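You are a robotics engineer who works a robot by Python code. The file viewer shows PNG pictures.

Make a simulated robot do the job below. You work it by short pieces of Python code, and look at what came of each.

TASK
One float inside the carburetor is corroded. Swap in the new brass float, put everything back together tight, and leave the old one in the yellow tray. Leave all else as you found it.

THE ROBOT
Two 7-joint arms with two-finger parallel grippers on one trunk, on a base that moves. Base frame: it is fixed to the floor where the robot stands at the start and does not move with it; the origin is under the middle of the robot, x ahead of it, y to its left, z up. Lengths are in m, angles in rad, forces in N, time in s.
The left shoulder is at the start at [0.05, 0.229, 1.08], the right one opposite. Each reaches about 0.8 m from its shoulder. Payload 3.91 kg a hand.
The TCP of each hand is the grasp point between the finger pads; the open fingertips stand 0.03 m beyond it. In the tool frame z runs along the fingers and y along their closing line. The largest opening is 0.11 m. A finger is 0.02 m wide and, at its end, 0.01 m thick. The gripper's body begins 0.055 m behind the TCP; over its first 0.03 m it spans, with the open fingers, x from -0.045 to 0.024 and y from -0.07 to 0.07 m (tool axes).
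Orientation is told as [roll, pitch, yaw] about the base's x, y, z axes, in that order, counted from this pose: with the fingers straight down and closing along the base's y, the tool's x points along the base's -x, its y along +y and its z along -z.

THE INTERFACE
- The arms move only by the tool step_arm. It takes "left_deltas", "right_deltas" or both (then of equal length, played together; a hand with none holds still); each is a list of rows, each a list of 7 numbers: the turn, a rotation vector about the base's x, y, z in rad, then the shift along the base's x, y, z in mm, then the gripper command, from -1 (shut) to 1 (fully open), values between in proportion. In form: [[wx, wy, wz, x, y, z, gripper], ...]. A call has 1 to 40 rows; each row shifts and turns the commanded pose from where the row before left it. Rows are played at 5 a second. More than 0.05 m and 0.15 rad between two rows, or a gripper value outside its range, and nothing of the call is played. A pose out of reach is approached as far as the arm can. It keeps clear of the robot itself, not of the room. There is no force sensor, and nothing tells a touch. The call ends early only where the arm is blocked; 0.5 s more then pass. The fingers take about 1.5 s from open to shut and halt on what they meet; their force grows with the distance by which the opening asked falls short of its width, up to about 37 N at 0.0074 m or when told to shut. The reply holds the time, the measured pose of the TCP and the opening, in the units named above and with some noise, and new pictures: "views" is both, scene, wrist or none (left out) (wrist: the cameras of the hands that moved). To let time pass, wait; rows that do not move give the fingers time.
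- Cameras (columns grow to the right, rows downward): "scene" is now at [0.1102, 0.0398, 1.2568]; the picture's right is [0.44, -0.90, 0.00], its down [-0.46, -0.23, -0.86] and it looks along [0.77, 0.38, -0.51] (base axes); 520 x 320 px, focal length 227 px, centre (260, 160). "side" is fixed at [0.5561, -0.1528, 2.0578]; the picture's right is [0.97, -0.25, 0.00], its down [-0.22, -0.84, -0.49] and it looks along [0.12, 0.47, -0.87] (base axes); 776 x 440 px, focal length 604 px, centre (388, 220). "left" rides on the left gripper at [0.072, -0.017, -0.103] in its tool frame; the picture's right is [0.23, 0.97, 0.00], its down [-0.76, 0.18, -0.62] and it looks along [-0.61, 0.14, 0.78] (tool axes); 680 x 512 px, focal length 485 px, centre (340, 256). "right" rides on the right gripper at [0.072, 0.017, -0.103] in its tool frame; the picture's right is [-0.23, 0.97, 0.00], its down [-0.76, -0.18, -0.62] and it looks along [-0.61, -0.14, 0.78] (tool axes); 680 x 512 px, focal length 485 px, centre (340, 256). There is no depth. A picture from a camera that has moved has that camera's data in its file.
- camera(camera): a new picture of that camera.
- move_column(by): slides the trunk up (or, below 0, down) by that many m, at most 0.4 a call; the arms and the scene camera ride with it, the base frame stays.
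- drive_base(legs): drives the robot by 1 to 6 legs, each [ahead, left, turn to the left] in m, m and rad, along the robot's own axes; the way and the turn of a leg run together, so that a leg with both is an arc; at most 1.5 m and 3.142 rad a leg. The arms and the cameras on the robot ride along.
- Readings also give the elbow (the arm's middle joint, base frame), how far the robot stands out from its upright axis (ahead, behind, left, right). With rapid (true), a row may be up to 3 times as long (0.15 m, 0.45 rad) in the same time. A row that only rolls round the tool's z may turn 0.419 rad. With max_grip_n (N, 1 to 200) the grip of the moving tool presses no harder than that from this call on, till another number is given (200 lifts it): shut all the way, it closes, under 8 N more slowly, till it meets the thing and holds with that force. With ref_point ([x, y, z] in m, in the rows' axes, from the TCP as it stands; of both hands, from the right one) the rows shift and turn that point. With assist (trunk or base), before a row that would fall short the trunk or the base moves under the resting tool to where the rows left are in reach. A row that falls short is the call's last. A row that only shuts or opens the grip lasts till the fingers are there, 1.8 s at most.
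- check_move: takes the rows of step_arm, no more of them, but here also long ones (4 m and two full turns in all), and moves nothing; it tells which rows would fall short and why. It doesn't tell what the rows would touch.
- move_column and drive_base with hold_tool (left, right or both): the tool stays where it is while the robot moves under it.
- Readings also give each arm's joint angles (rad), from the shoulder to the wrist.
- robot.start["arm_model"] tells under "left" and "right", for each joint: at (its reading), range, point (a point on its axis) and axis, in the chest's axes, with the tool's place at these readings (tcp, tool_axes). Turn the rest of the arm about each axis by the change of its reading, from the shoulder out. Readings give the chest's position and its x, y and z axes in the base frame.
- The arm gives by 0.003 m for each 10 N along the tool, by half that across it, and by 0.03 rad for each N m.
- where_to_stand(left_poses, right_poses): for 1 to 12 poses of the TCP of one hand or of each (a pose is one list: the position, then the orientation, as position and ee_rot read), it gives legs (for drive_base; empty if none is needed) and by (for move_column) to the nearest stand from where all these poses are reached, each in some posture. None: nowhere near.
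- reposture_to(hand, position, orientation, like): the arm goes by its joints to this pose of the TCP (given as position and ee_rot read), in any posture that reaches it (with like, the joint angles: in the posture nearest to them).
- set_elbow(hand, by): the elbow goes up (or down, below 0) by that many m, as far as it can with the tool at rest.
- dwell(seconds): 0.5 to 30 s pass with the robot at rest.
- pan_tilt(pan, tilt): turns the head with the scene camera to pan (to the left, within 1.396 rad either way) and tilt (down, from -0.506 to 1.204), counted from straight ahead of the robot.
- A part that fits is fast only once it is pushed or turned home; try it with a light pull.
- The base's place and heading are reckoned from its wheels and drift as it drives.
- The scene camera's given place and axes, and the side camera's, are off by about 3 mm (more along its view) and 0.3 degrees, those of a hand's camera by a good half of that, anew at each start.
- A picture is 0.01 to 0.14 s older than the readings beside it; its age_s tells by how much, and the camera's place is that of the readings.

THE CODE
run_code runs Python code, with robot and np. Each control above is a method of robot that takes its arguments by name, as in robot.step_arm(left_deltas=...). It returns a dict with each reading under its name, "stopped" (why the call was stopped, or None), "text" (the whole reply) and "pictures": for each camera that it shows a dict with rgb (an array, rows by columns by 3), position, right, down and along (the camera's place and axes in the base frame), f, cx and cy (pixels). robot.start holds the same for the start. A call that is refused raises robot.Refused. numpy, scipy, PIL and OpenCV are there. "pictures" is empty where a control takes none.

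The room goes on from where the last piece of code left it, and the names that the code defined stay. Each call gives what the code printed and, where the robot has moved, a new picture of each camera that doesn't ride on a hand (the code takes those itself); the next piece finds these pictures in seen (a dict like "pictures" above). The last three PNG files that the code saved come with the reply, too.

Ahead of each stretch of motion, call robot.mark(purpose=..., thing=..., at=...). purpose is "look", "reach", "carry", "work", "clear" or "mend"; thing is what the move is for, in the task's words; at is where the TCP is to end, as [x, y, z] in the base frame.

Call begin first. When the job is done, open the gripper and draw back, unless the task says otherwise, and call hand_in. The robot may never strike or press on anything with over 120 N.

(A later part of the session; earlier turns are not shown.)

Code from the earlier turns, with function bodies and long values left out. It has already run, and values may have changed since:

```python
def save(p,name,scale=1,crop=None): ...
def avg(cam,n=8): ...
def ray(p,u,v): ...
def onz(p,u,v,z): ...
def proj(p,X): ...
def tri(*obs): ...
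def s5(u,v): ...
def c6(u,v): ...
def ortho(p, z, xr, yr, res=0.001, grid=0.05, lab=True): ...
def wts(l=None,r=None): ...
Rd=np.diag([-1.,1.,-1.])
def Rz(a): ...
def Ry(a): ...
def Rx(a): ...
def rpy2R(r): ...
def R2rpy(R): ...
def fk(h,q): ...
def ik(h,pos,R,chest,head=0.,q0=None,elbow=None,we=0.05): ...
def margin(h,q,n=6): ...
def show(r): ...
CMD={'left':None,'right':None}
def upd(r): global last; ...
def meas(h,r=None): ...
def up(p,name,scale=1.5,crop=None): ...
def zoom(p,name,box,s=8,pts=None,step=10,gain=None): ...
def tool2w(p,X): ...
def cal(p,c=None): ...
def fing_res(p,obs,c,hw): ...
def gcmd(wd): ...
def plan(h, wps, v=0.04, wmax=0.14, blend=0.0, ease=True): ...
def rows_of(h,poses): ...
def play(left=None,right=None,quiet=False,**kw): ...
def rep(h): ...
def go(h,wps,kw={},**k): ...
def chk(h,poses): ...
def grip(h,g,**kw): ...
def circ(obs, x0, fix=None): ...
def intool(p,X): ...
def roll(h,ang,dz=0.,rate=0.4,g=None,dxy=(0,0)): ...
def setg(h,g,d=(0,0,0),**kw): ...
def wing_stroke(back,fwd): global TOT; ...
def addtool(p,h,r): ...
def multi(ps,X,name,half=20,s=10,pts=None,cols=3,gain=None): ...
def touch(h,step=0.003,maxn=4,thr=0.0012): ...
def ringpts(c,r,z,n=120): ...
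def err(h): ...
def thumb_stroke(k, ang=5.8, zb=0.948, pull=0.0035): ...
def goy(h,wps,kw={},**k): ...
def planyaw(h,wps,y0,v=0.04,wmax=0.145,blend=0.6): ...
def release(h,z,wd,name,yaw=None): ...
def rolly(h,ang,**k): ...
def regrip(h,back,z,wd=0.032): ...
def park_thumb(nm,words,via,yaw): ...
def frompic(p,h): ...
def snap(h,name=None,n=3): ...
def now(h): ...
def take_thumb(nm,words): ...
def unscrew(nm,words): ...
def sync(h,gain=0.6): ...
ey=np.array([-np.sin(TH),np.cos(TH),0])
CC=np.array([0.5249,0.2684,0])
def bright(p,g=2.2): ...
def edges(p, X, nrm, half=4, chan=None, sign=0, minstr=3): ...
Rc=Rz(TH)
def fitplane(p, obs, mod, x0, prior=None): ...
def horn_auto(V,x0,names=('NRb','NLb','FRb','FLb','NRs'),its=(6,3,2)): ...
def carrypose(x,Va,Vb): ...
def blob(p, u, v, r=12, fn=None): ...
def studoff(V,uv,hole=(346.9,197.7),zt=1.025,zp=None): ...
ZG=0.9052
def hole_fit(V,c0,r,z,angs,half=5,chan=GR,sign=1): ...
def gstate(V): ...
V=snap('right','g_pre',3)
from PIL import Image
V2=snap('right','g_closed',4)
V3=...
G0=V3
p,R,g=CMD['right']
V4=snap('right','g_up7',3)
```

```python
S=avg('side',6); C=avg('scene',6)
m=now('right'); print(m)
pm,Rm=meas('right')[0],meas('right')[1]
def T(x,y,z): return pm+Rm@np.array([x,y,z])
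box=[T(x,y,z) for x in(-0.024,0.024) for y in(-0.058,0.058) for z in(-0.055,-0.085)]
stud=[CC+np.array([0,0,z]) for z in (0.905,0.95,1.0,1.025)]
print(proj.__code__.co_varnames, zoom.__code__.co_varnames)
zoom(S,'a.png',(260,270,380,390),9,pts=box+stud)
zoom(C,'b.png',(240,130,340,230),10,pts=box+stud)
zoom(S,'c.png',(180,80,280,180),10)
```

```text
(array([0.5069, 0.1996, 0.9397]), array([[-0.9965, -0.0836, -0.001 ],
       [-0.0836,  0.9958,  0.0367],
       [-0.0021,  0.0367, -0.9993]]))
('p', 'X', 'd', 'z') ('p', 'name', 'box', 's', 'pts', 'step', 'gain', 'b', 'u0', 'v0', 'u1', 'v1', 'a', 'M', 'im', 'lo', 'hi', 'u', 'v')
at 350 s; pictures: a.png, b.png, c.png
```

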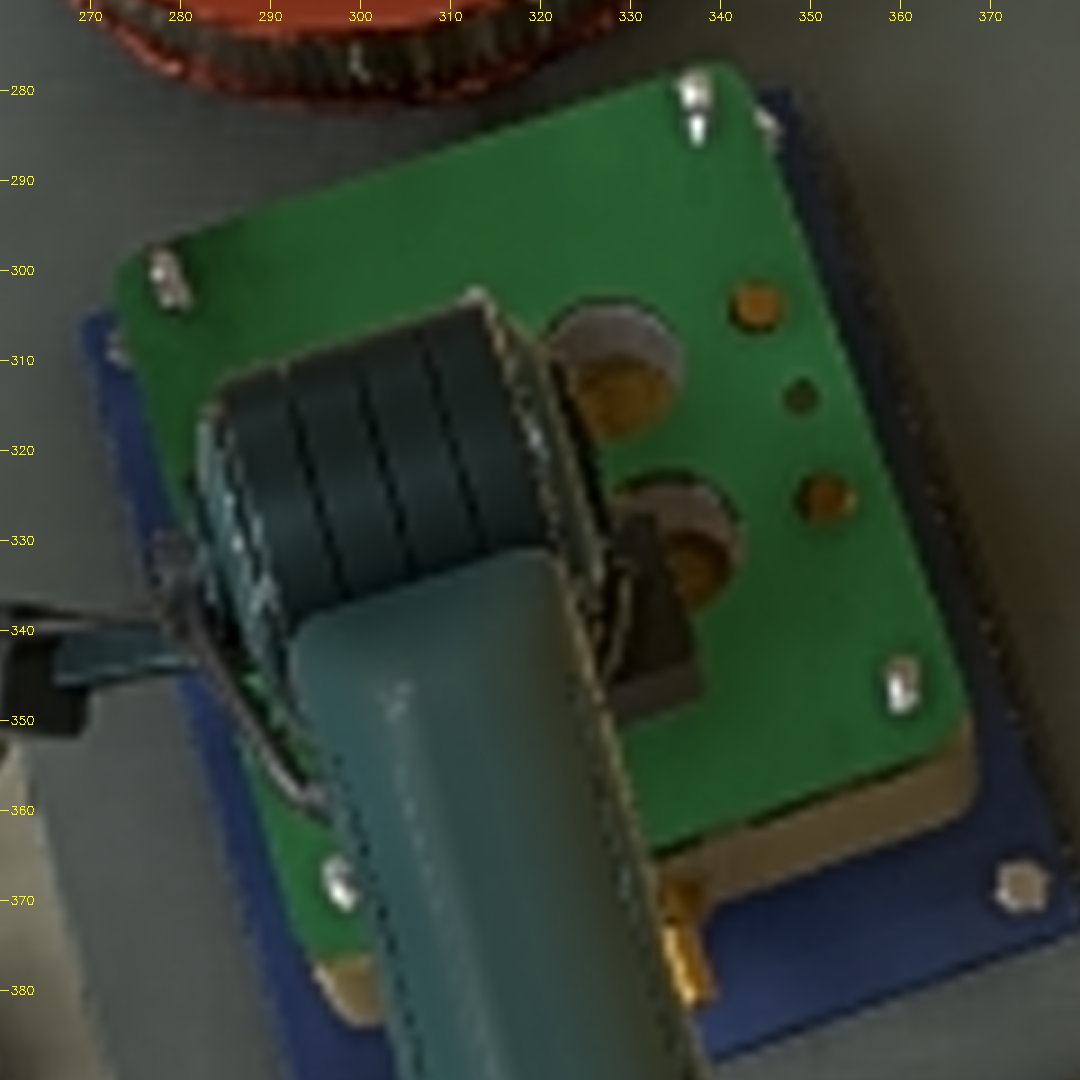

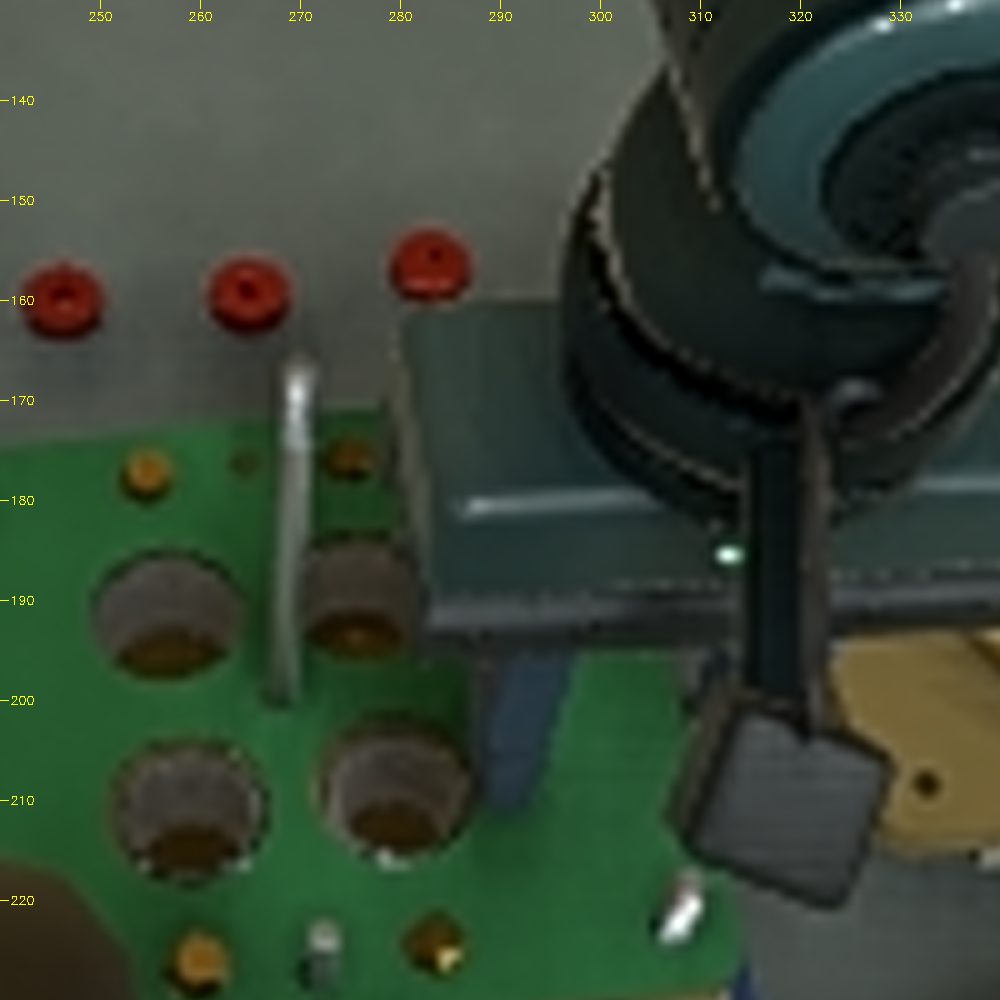

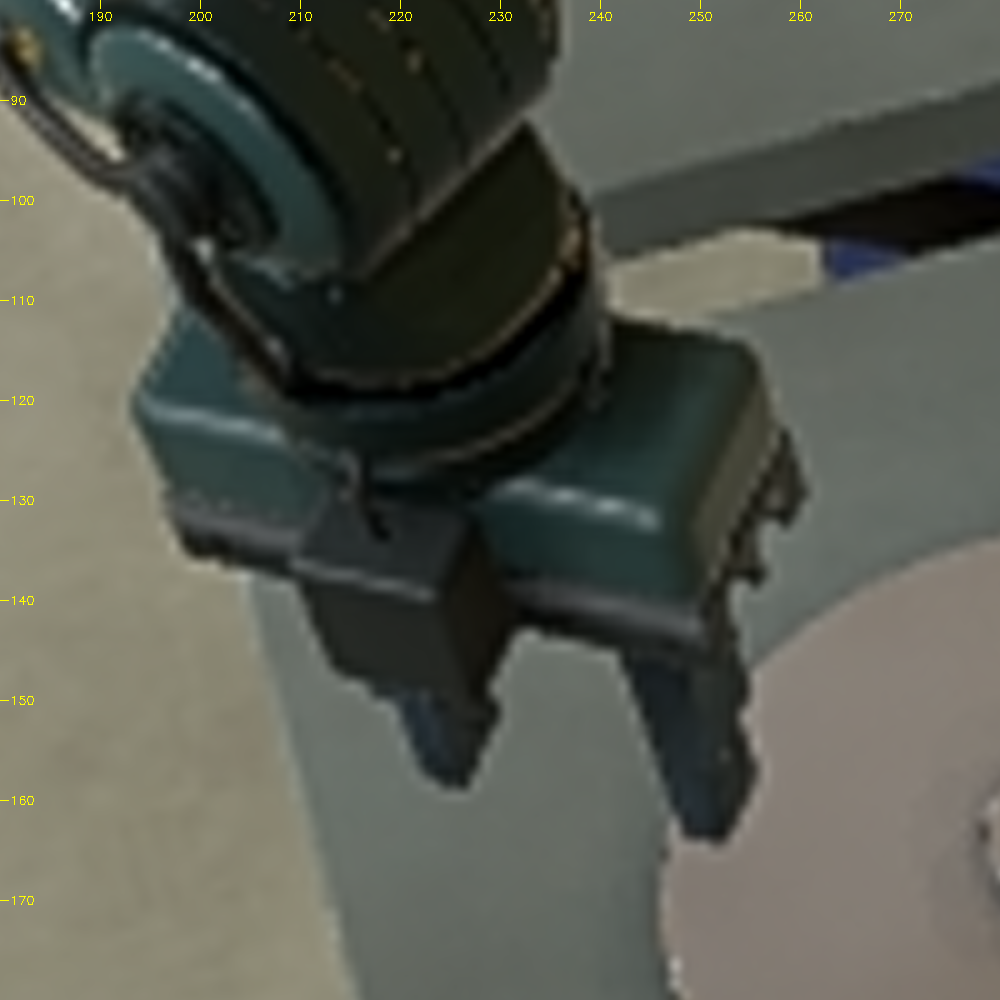

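```python
import cv2
from scipy.optimize import least_squares
from scipy.spatial.transform import Rotation as Rot
def green_pts(V,up=4):
    a=V['rgb'].astype(float)
    s=(a[...,1]-np.maximum(a[...,0],a[...,2]))/(a[...,1]+8)
    s=cv2.resize(s,None,fx=up,fy=up,interpolation=cv2.INTER_CUBIC)
    m=(s>0.2).astype(np.uint8)
    m=cv2.morphologyEx(m,cv2.MORPH_OPEN,np.ones((3,3),np.uint8))
    cs,_=cv2.findContours(m,cv2.RETR_LIST,cv2.CHAIN_APPROX_NONE)
    P=np.vstack([c[::6,0,:] for c in cs if len(c)>60]).astype(float)
    P=(P+0.5)/up-0.5
    H,W=a.shape[:2]
    k=(P[:,0]>1)&(P[:,0]<W-2)&(P[:,1]>1)&(P[:,1]<H-2)
    return P[k]
def rays(p,uv):
    d=np.outer((uv[:,0]-p['cx'])/p['f'],p['right'])+np.outer((uv[:,1]-p['cy'])/p['f'],p['down'])+np.array(p['along'])
    return np.array(p['position']),d
GM=dict(hx=0.074,hy=0.0845,rc=0.012,bx=0.0235,by=0.0217,br=0.0174,sx=0.0617,sy=0.072,sr=0.004,t=0.0015,cr=0.004)
def gsd(x,y,M):
    ax,ay=np.abs(x),np.abs(y)
    qx,qy=ax-M['hx']+M['rc'],ay-M['hy']+M['rc']
    out=np.hypot(np.maximum(qx,0),np.maximum(qy,0))+np.minimum(np.maximum(qx,qy),0)-M['rc']
    b=M['br']-np.hypot(ax-M['bx'],ay-M['by'])
    s=M['sr']-np.hypot(ax-M['sx'],ay-M['sy'])
    c=M['cr']-np.hypot(x,y)
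    return np.maximum.reduce([out,b,s,c])
def gres(p,uv,pos,R,M):
    o,d=rays(p,uv); o=R.T@(o-pos); d=d@R
    r=[]
    for z in (0,-M['t']):
        t=(z-o[2])/d[:,2]; X=o+d*t[:,None]; r.append(gsd(X[:,0],X[:,1],M))
    return np.minimum(*r)
def gfit(p,uv,pos0,R0,M,free=(),fixpose=(),gates=(0.004,0.002,0.001,0.0006)):
    x=np.zeros(6+len(free))
    def un(x):
        y=x[:6].copy(); 
        for i in fixpose: y[i]=0
        M2=dict(M); 
        for i,k in enumerate(free): M2[k]=M[k]+x[6+i]
        return pos0+y[:3],Rot.from_rotvec(y[3:]).as_matrix()@R0,M2
    for gt in gates:
        k=np.abs(gres(p,uv,*un(x)))<gt
        s=least_squares(lambda x:np.r_[gres(p,uv[k],*un(x))*1e3,x*0.3],x,loss='soft_l1',f_scale=0.15,x_scale=np.r_[[1e-3]*3,[1e-2]*3,[1e-3]*len(free)])
        x=s.x
    e=gres(p,uv[k],*un(x))
    return un(x)+(k,np.sqrt(np.mean(e**2))*1e3)
def camof(V):
    return V if 'cal' in V else cal(V)
c0=cal(V); uv0=green_pts(V)
def maskfing(V,uv):
    # drop points near the fingers / palm
    a=V['rgb'].astype(float); bl=((a[...,2]-a[...,0])/(a[...,2]+8)>0.22)&(a[...,2]>a[...,1])&((a[...,2]-a[...,1])/(a[...,2]+8)<0.38)
    bl=cv2.dilate(cv2.morphologyEx(bl.astype(np.uint8),cv2.MORPH_OPEN,np.ones((5,5),np.uint8)),np.ones((7,7),np.uint8))
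    k=(bl[uv[:,1].round().astype(int),uv[:,0].round().astype(int)]==0)&(uv[:,1]<385-uv[:,0]*0.155-4)
    return uv[k]
uv0=maskfing(V,uv0)
pos,Rg0,M1,k,e=gfit(c0,uv0,CC+np.array([0,0,ZG]),Rc,GM,free=('hx','hy','rc','bx','by','br','t'),fixpose=(2,3,4))
print(pos,R2rpy(Rg0@Rd),{a:round(b,5) for a,b in M1.items()},k.sum(),len(k),e)
for nm,W in (('pre',V),('closed',V2),('caught',G0),('now',V4)):
    c=cal(W); uv=maskfing(W,green_pts(W))
    p1,R1,_,k,e=gfit(c,uv,pos+np.array([0,0,0.003 if nm=='now' else 0]),Rg0,M1)
    rv=Rot.from_matrix(Rc.T@R1).as_rotvec()
    # fingertips in gasket frame
    tips=[R1.T@(W['tcp']+W['R']@np.array([0,sy*W['w']/2,0.03])-p1) for sy in(-1,1)]
    print(nm,'c',(Rc.T@(p1-CC))*1e3,'rot deg',np.degrees(rv),'e',round(e,3),k.sum(),'outer tip',tips[0]*1e3,'inner tip',tips[1]*1e3)
im=np.clip(V4['rgb'],0,255).astype(np.uint8).copy(); im=cv2.resize(im,None,fx=2,fy=2)
for (u,v),kk in zip(uv,k): cv2.circle(im,(int(2*u+.5),int(2*v+.5)),1,(255,255,0) if kk else (255,0,0),-1)
Image.fromarray(im).save('a.png')
```

```text
[0.5247 0.2665 0.9052] [0.     0.     0.0893] {'hx': np.float64(0.07446), 'hy': np.float64(0.08541), 'rc': np.float64(0.01009), 'bx': np.float64(0.02382), 'by': np.float64(0.02183), 'br': np.float64(0.01753), 'sx': 0.0617, 'sy': 0.072, 'sr': 0.004, 't': np.float64(0.00219), 'cr': 0.004} 807 1052 0.14431675504574445
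pre c [ -0.4008  -1.8648 905.1723] rot deg [-0.0068  0.0664  0.067 ] e 0.141 807 outer tip [-23.0669 -86.5657  -2.9988] inner tip [-22.9218 -34.5545   0.0383]
closed c [ -0.4091   0.0641 904.1364] rot deg [ 0.0654  0.1032 -0.1191] e 0.143 785 outer tip [-23.2211 -85.4791  -2.7406] inner tip [-23.2471 -35.0559   0.0438]
caught c [ -1.2319   0.0208 905.1637] rot deg [-0.4257  0.1975 -0.3027] e 0.161 786 outer tip [-24.3583 -85.3999  -2.6602] inner tip [-24.5425 -36.8916   0.3171]
now c [  0.1668   0.5233 908.0539] rot deg [-2.276   0.4357  0.0195] e 0.178 707 outer tip [-24.2607 -85.6593  -1.7959] inner tip [-24.1155 -48.6773   1.1572]
at 350 s; pictures: a.png
```

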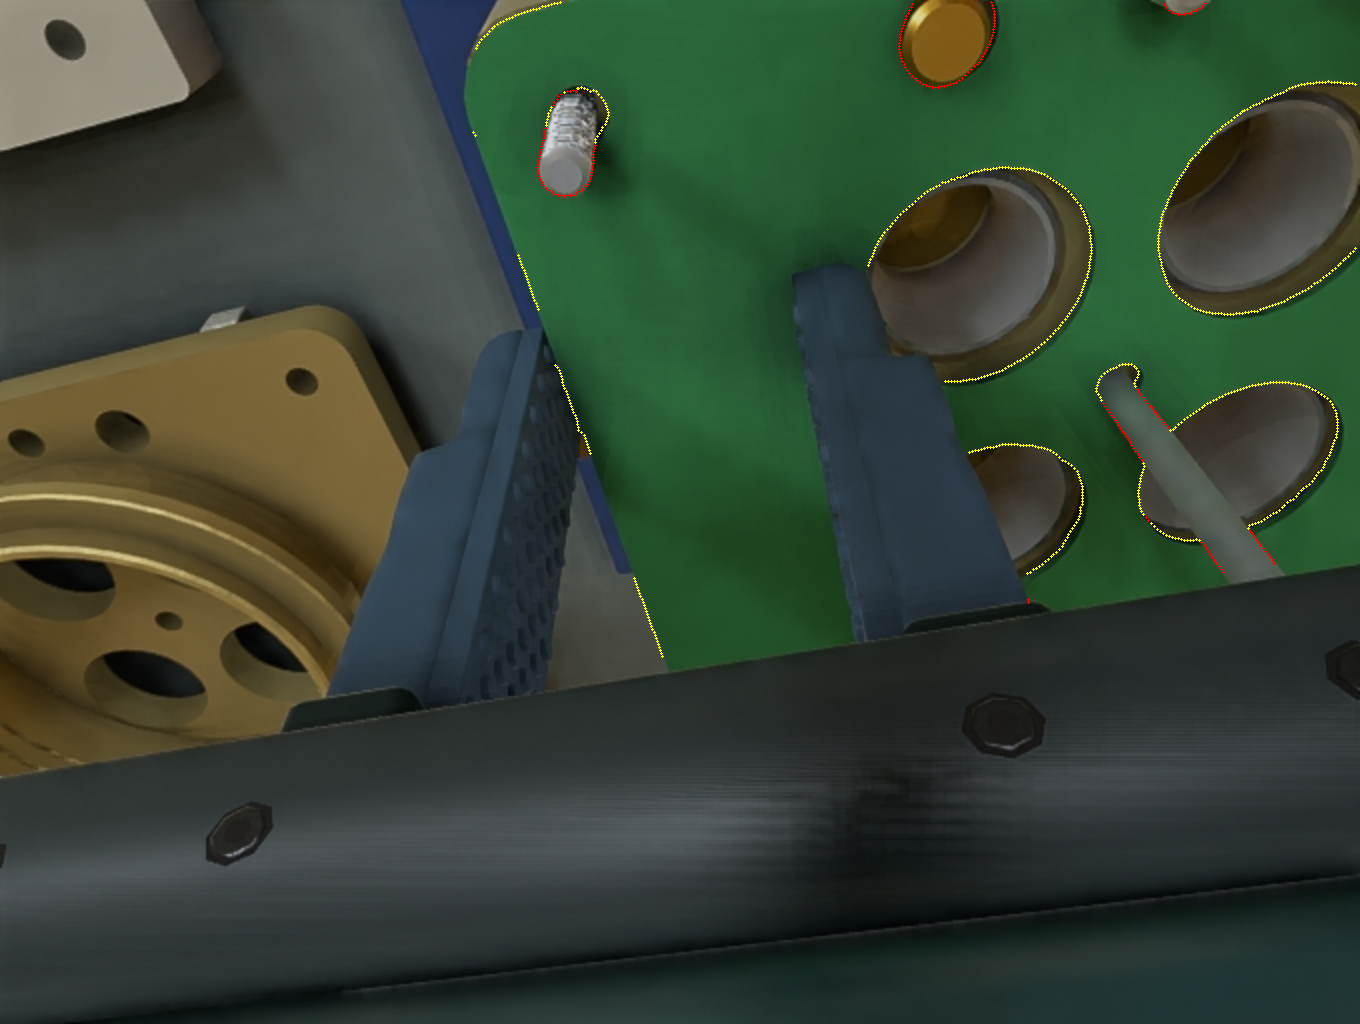

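```python
GM1=M1; GP=[p1,R1]
def gpose(name=None,n=3,show=True):
    W=snap('right',name,n); c=cal(W); uv=maskfing(W,green_pts(W))
    p1,R1,_,k,e=gfit(c,uv,GP[0],GP[1],GM1,gates=(0.006,0.003,0.0015,0.0006))
    GP[:]=[p1,R1]
    rv=Rot.from_matrix(Rc.T@R1).as_rotvec()
    tips=[R1.T@(W['tcp']+W['R']@np.array([0,sy*W['w']/2,0.0311])-p1) for sy in(-1,1)]
    hv=Rot.from_matrix(Rc.T@W['R']@Rd.T).as_rotvec()
    if show: print('c',np.round(Rc.T@(p1-CC)*1e3,1),'rot',np.round(np.degrees(rv),2),'hand',np.round(np.degrees(hv),2),'e',round(e,2),k.sum(),'outer',np.round(tips[0]*1e3,1),'inner',np.round(tips[1]*1e3,1),'w',W['w'],'err',np.round((W['tcp']-CMD['right'][0])*1e3,1))
    return W
robot.mark(purpose='mend',thing='gasket',at=[0.506,0.206,0.942])
p,R,g=CMD['right']
go('right',[(p+0.004*ey,R,-1,0.002)])
W=gpose('g_push')
```

```text
right t 351.4 pos [0.5058 0.1983 0.9418] err mm [-0.5 -8.3  0.2] rpy [0.036, 0.005, 0.084] rot err [-0.017  0.004 -0.004] w 0.0358 q [1.75, 0.66, -2.0, 2.23, -1.65, 1.2, -1.59]
c [ -1.5   1.4 909. ] rot [-2.41  0.44  0.09] hand [ 1.92  0.31 -0.17] e 0.19 698 outer [-24.3 -85.   -2.8] inner [-24.1 -49.3  -0.1] w 0.0358 err [-0.8 -7.   0.1]
at 352 s; pictures: scene, side
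```

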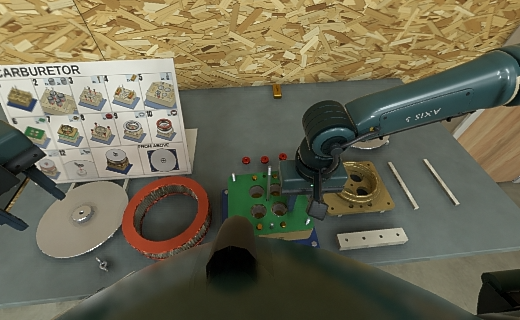

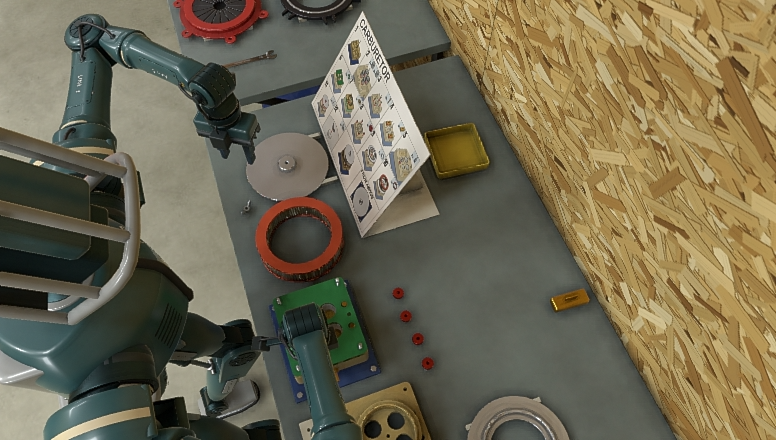

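```python
p,R,g=CMD['right']
play(right=[[p,R,gcmd(0.0415)]])
W=gpose('g_o1')
```

```text
right t 354.6 pos [0.5055 0.2024 0.9411] err mm [-0.8 -4.2 -0.5] rpy [0.034, 0.001, 0.084] rot err [-0.018 -0.001 -0.004] w 0.0433 q [1.75, 0.65, -2.0, 2.23, -1.65, 1.2, -1.58]
c [ -0.1   1.4 910.2] rot [-2.44  0.34 -0.02] hand [ 1.89  0.12 -0.19] e 0.21 753 outer [-24.3 -85.1  -2.2] inner [-24.2 -42.    1.1] w 0.0433 err [-0.  -3.3  2. ]
at 355 s; pictures: scene, side
```

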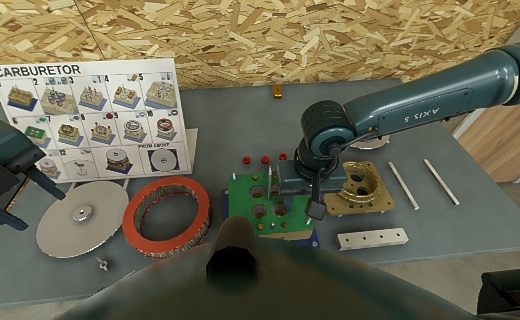

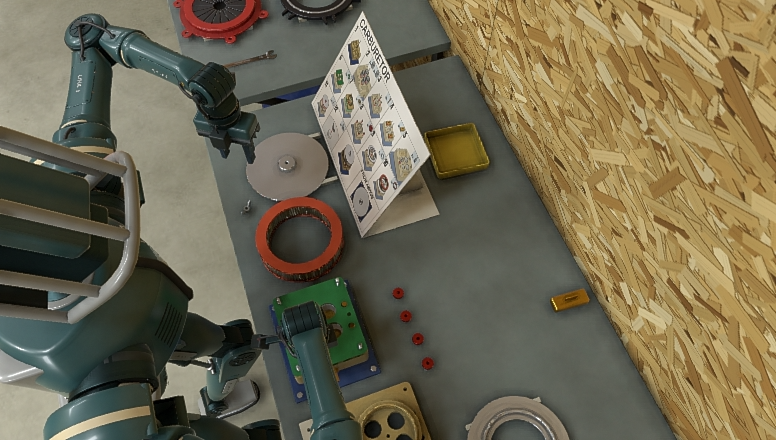

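```python
p,R,g=CMD['right']
p2=p+0.003*ey
play(right=[[p+0.0015*ey,R,g],[p2,R,g],[p2,R,g],[p2,R,gcmd(0.0490)]])
W=gpose('g_o2',n=2)
```

```text
right t 355.7 pos [0.5067 0.2062 0.9412] err mm [ 0.7 -3.4 -0.4] rpy [0.038, 0.0, 0.084] rot err [-0.014 -0.001 -0.004] w 0.0507 q [1.75, 0.64, -2.0, 2.22, -1.65, 1.2, -1.57]
c [ -0.1   0.3 908. ] rot [-2.52  0.55  0.08] hand [ 2.08  0.1  -0.22] e 0.18 835 outer [-24.3 -85.2  -2.6] inner [-24.  -34.7   1.4] w 0.0507 err [ 0.2 -3.8 -0.3]
at 356 s; pictures: scene, side
```

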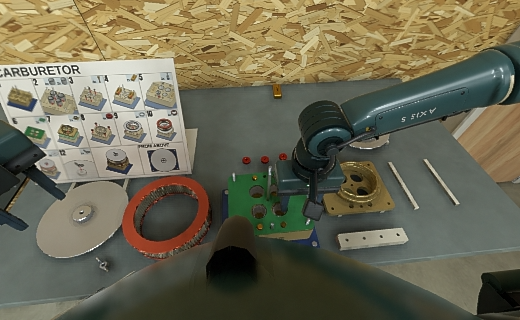

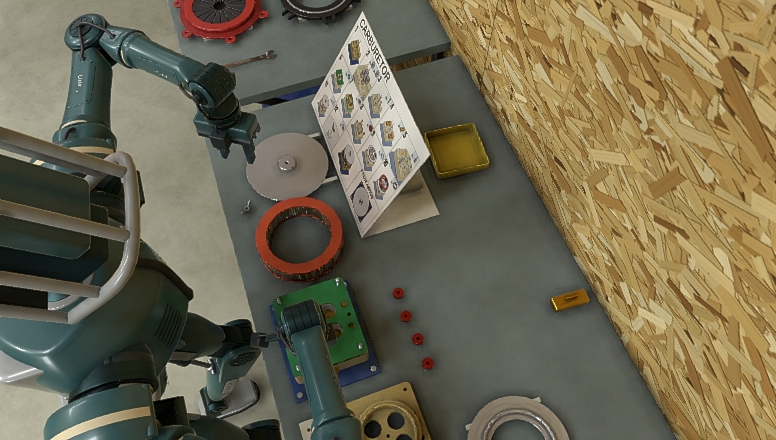

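```python
p,R,g=CMD['right']
off=np.array([0,-0.0507/2,0.029])
Pc=p+R@off
def hp(roll,pitch,dz=0):
    Rn=Rc@Ry(np.radians(pitch))@Rx(np.radians(roll))@Rd
    return [Pc+np.array([0,0,dz])-Rn@off,Rn,g]
seq=[hp(3,-1.3),hp(2.5,-2.7),hp(1.5,-4),hp(0,-4),hp(-1.3,-4),hp(-2.5,-4)]
play(right=seq)
W=gpose('g_rot',n=2)
C=robot.camera(camera='scene')['pictures']['scene']
zoom(C,'b.png',(240,130,340,230),10)
Image.fromarray(np.clip(W['rgb'],0,255).astype(np.uint8)).resize((1360,1024),Image.LANCZOS).save('a.png')
```

```text
right t 357.4 pos [0.5036 0.2092 0.9396] err mm [-0.3 -3.   0.5] rpy [-0.062, -0.07, 0.085] rot err [-0.018 -0.002 -0.004] w 0.0513 q [1.76, 0.54, -2.02, 2.24, -1.72, 1.27, -1.44]
c [  0.1  -0.1 907.8] rot [-2.38  0.38 -0.05] hand [-3.57 -4.05 -0.31] e 0.19 823 outer [-24.2 -85.6  -1.9] inner [-23.9 -34.3  -3. ] w 0.0513 err [ 0.  -4.  -0.1]
at 357 s; pictures: scene, side, b.png, a.png
```

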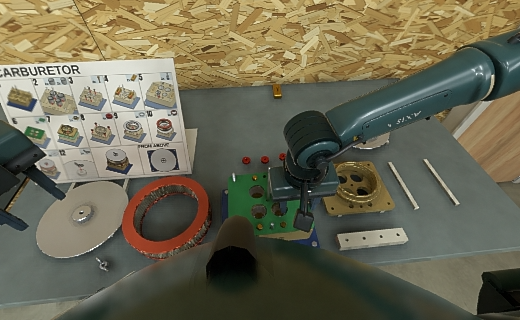

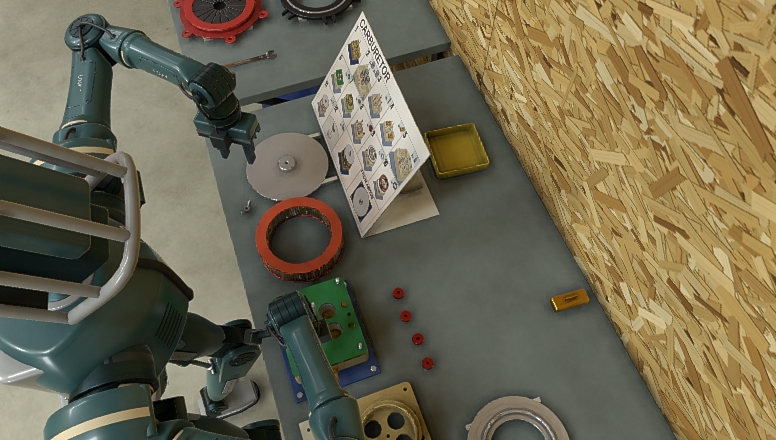

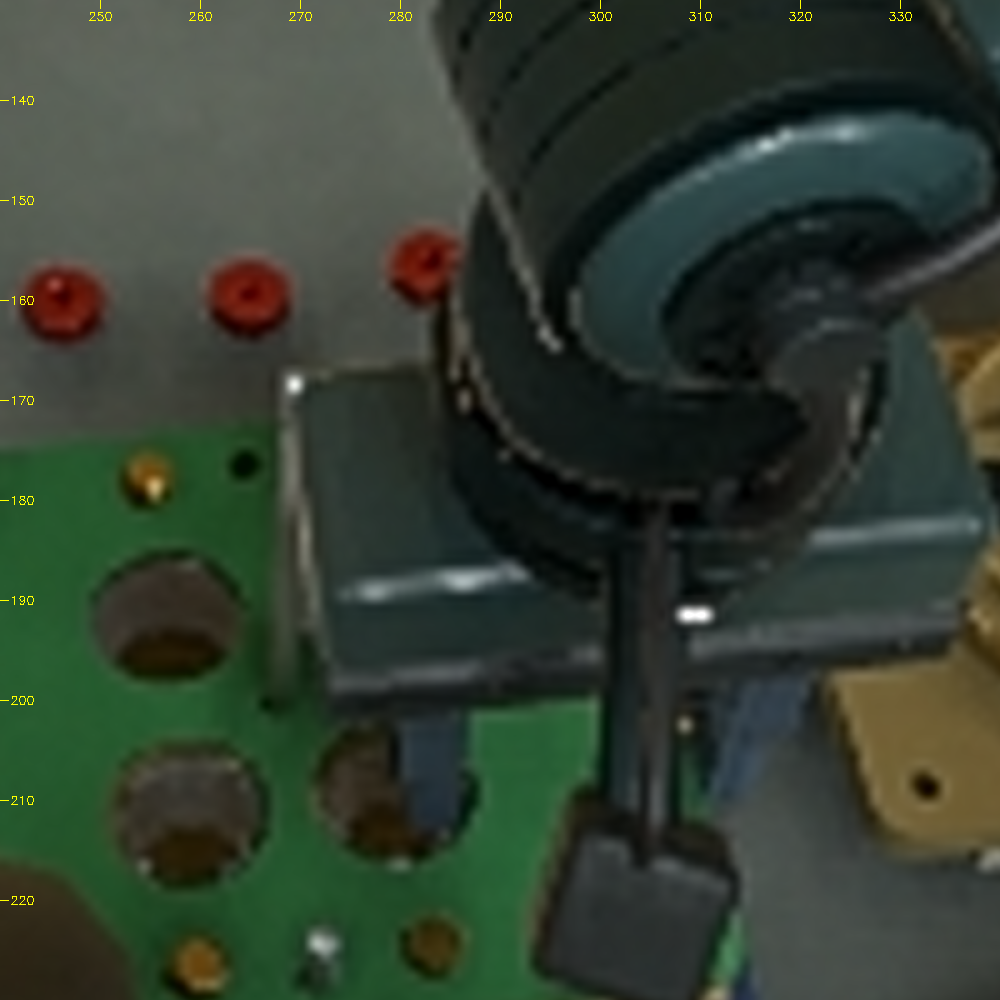

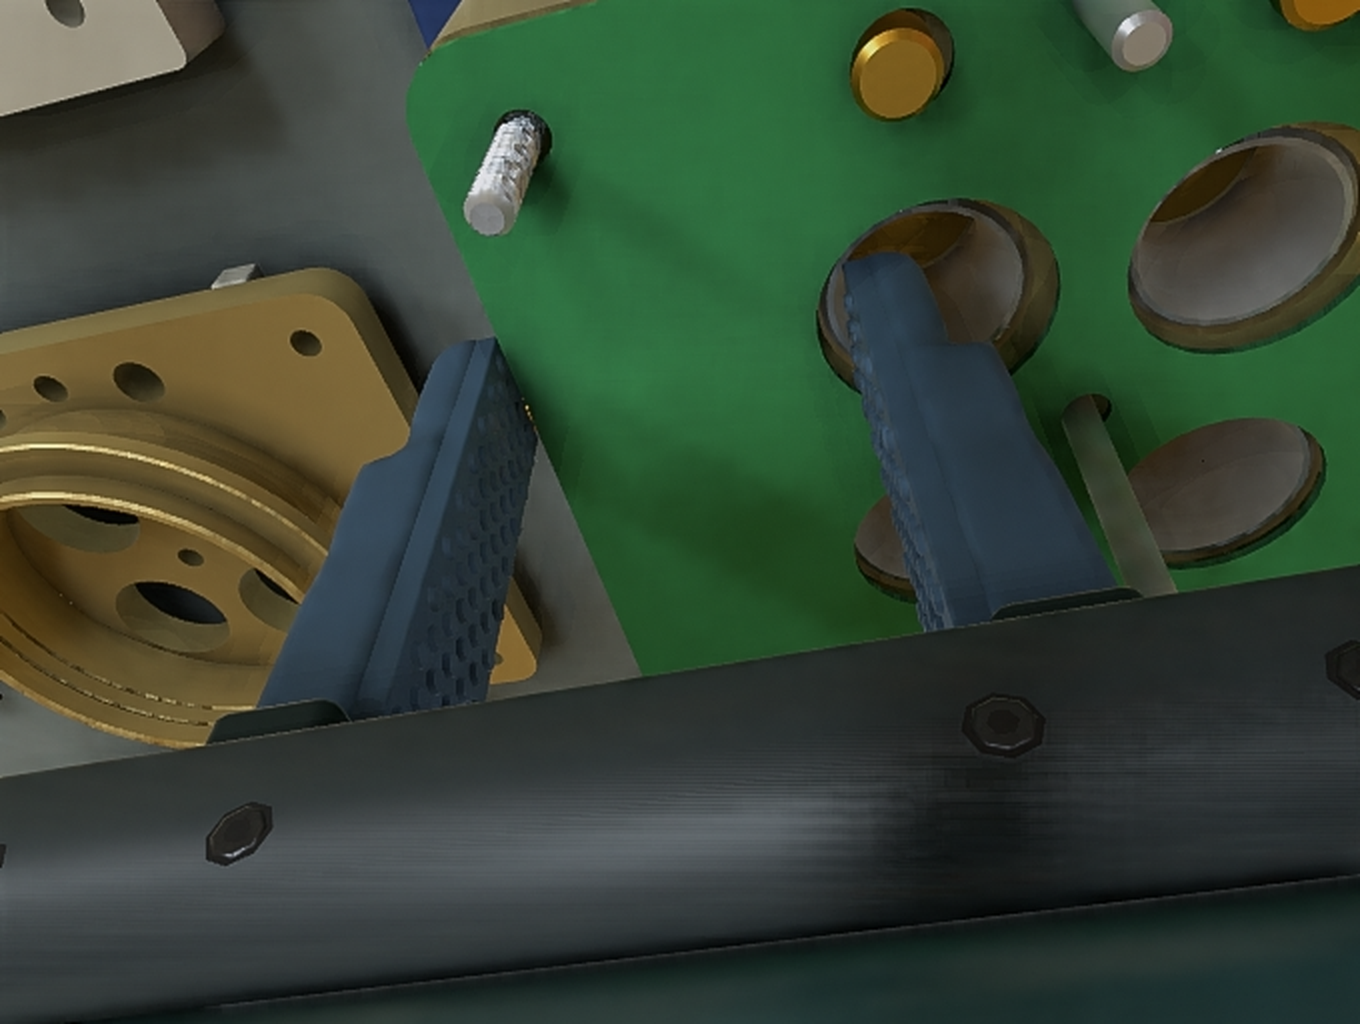

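```python
p,R,g=CMD['right']
play(right=[[p,R,-1]],max_grip_n=16)
W=gpose('g_c2',n=2)
if 0.046<W['w']<0.0500:
    go('right',[(p-0.0052*ey,R,-1,0.002)])
    W=gpose('g_c3',n=2)
Image.fromarray(np.clip(W['rgb'],0,255).astype(np.uint8)).resize((1360,1024),Image.LANCZOS).save('a.png')
```

```text
right t 358.1 pos [0.5042 0.207  0.9398] err mm [ 0.3 -5.2  0.7] rpy [-0.065, -0.072, 0.091] rot err [-0.021 -0.004  0.001] w 0.0488 q [1.76, 0.55, -2.02, 2.24, -1.73, 1.27, -1.44]
c [ -1.7   0.7 909.2] rot [-2.31  0.39 -0.1 ] hand [-3.65 -4.04 -0.11] e 0.18 795 outer [-24.3 -85.2  -1.9] inner [-24.1 -36.5  -3.1] w 0.0488 err [-1.9 -4.3  1.2]
right t 359.2 pos [0.5043 0.2065 0.9399] err mm [-0.  -0.5  0.8] rpy [-0.054, -0.067, 0.092] rot err [-0.011  0.002  0.003] w 0.0486 q [1.76, 0.56, -2.02, 2.24, -1.73, 1.26, -1.46]
c [ -2.    0.3 908.2] rot [-1.73  0.38 -0.07] hand [-2.93 -3.87  0.03] e 0.17 787 outer [-24.3 -85.3  -2. ] inner [-24.2 -36.7  -3. ] w 0.0486 err [-2.5  0.  -0.4]
at 359 s; pictures: scene, side, a.png
```

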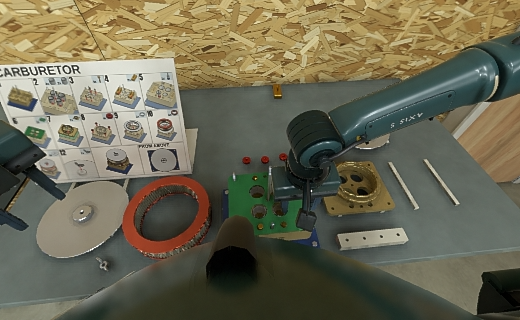

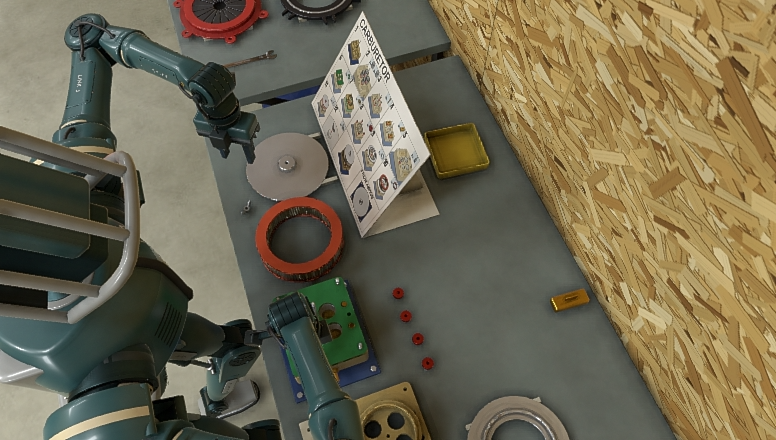

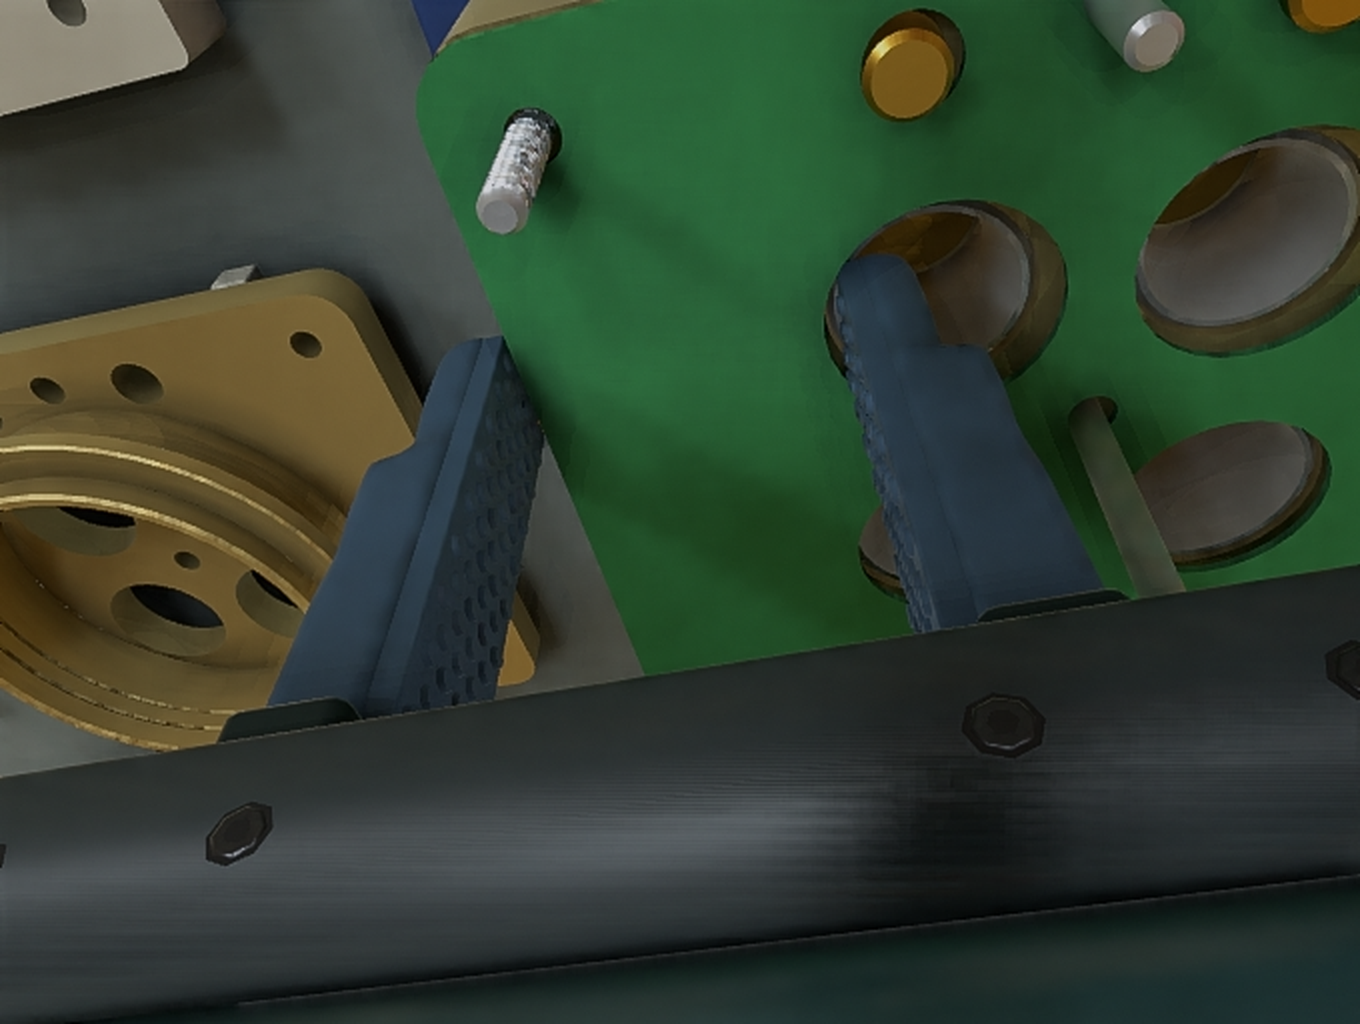

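```python
robot.mark(purpose='carry',thing='gasket',at=[0.504,0.205,0.952])
p,R,g=CMD['right']
go('right',[(p-0.0012*ey+np.array([0,0,0.002]),R,-1,0.002),(p-0.0012*ey+np.array([0,0,0.012]),R,-1,0.004)],kw=dict(max_grip_n=22))
W=gpose('g_l1',n=3)
Image.fromarray(np.clip(W['rgb'],0,255).astype(np.uint8)).resize((1360,1024),Image.LANCZOS).save('a.png')
```

```text
right t 360.7 pos [0.5038 0.2068 0.951 ] err mm [-0.6  1.  -0.1] rpy [-0.044, -0.067, 0.087] rot err [-0.001  0.003 -0.001] w 0.0483 q [1.78, 0.58, -2.0, 2.26, -1.7, 1.27, -1.47]
c [ -0.6  -0.9 920.8] rot [-1.26 -0.05 -0.25] hand [-2.45 -3.91 -0.13] e 0.19 796 outer [-24.4 -85.2  -2. ] inner [-24.4 -36.9  -2.9] w 0.0483 err [-1.5 -0.2 -0.4]
at 361 s; pictures: scene, side, a.png
```

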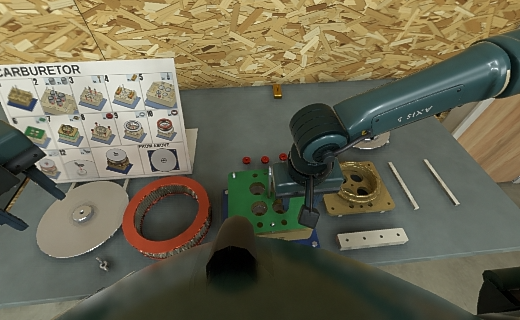

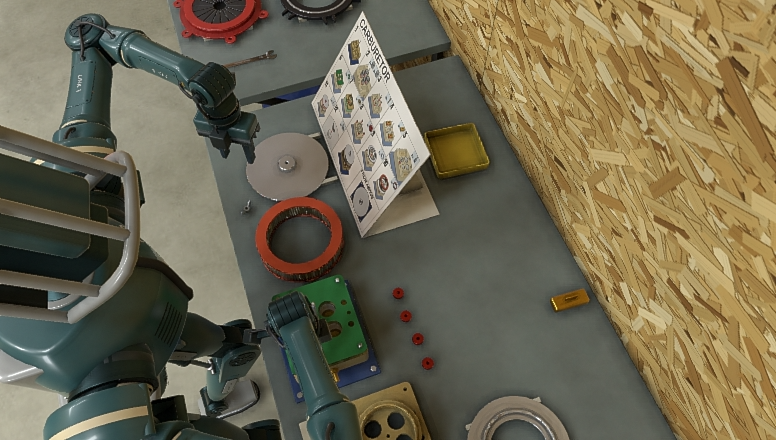

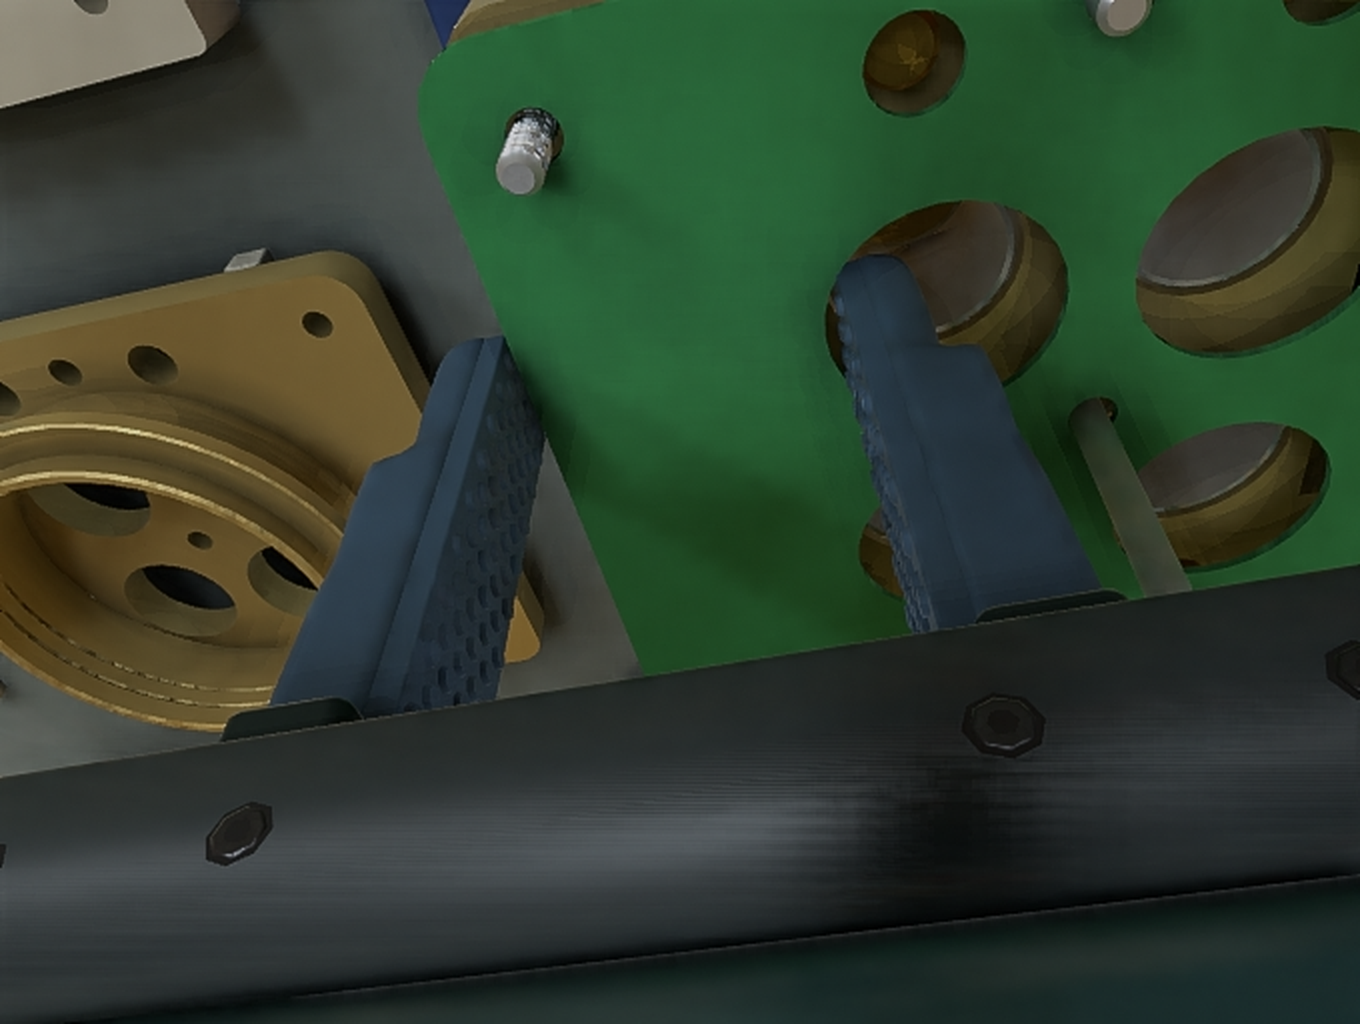

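```python
p,R,g=CMD['right']
robot.mark(purpose='carry',thing='gasket',at=[0.504,0.205,1.027])
go('right',[(p-0.0004*ey+np.array([0,0,0.019]),R,-1,0.005)])
W=gpose('g_l2',n=2)
tips_ok=abs(W['w']-0.0483)<0.001
if tips_ok:
    p,R,g=CMD['right']
    # level about the centre hole
    hole=p+R@(W['R'].T@(GP[0]-W['tcp']))
    Rn=Rc@Rx(np.radians(1.2))@Rc.T@R
    pn=hole-Rn@(R.T@(hole-p))
    GP[0]=GP[0]+np.array([0,0,0.054])
    go('right',[(pn+np.array([0,0,0.054]),Rn,-1,0.009)])
    W=gpose('g_l3',n=4)
Image.fromarray(np.clip(W['rgb'],0,255).astype(np.uint8)).resize((1360,1024),Image.LANCZOS).save('a.png')
zoom(W,'b.png',(510,180,630,300),8,gain=1.6)
```

```text
right t 362.3 pos [0.5042 0.2068 0.971 ] err mm [-0.3  1.4  0.9] rpy [-0.042, -0.07, 0.084] rot err [ 0.002 -0.    -0.004] w 0.0483 q [1.82, 0.6, -1.96, 2.27, -1.64, 1.3, -1.48]
c [ -6.9  -2.8 930.5] rot [-2.8  -7.18 -0.33] hand [-2.35 -3.93 -0.18] e 0.32 161 outer [-15.7 -84.2   7.7] inner [-15.9 -35.9   8.1] w 0.0483 err [-0.3 -0.2  0.2]
right t 364.4 pos [0.5045 0.2047 1.0245] err mm [-0.   0.1  1.6] rpy [-0.025, -0.07, 0.086] rot err [-0.002 -0.    -0.001] w 0.0483 q [1.93, 0.64, -1.87, 2.29, -1.48, 1.35, -1.54]
c [-13.3  -6.8 987.6] rot [  6.37 -15.12   6.29] hand [-1.35 -3.99 -0.28] e 0.25 258 outer [-16.  -75.9  17. ] inner [-11.6 -28.4   9.9] w 0.0483 err [0.1 1.2 0. ]
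at 364 s; pictures: scene, side, a.png, b.png
```

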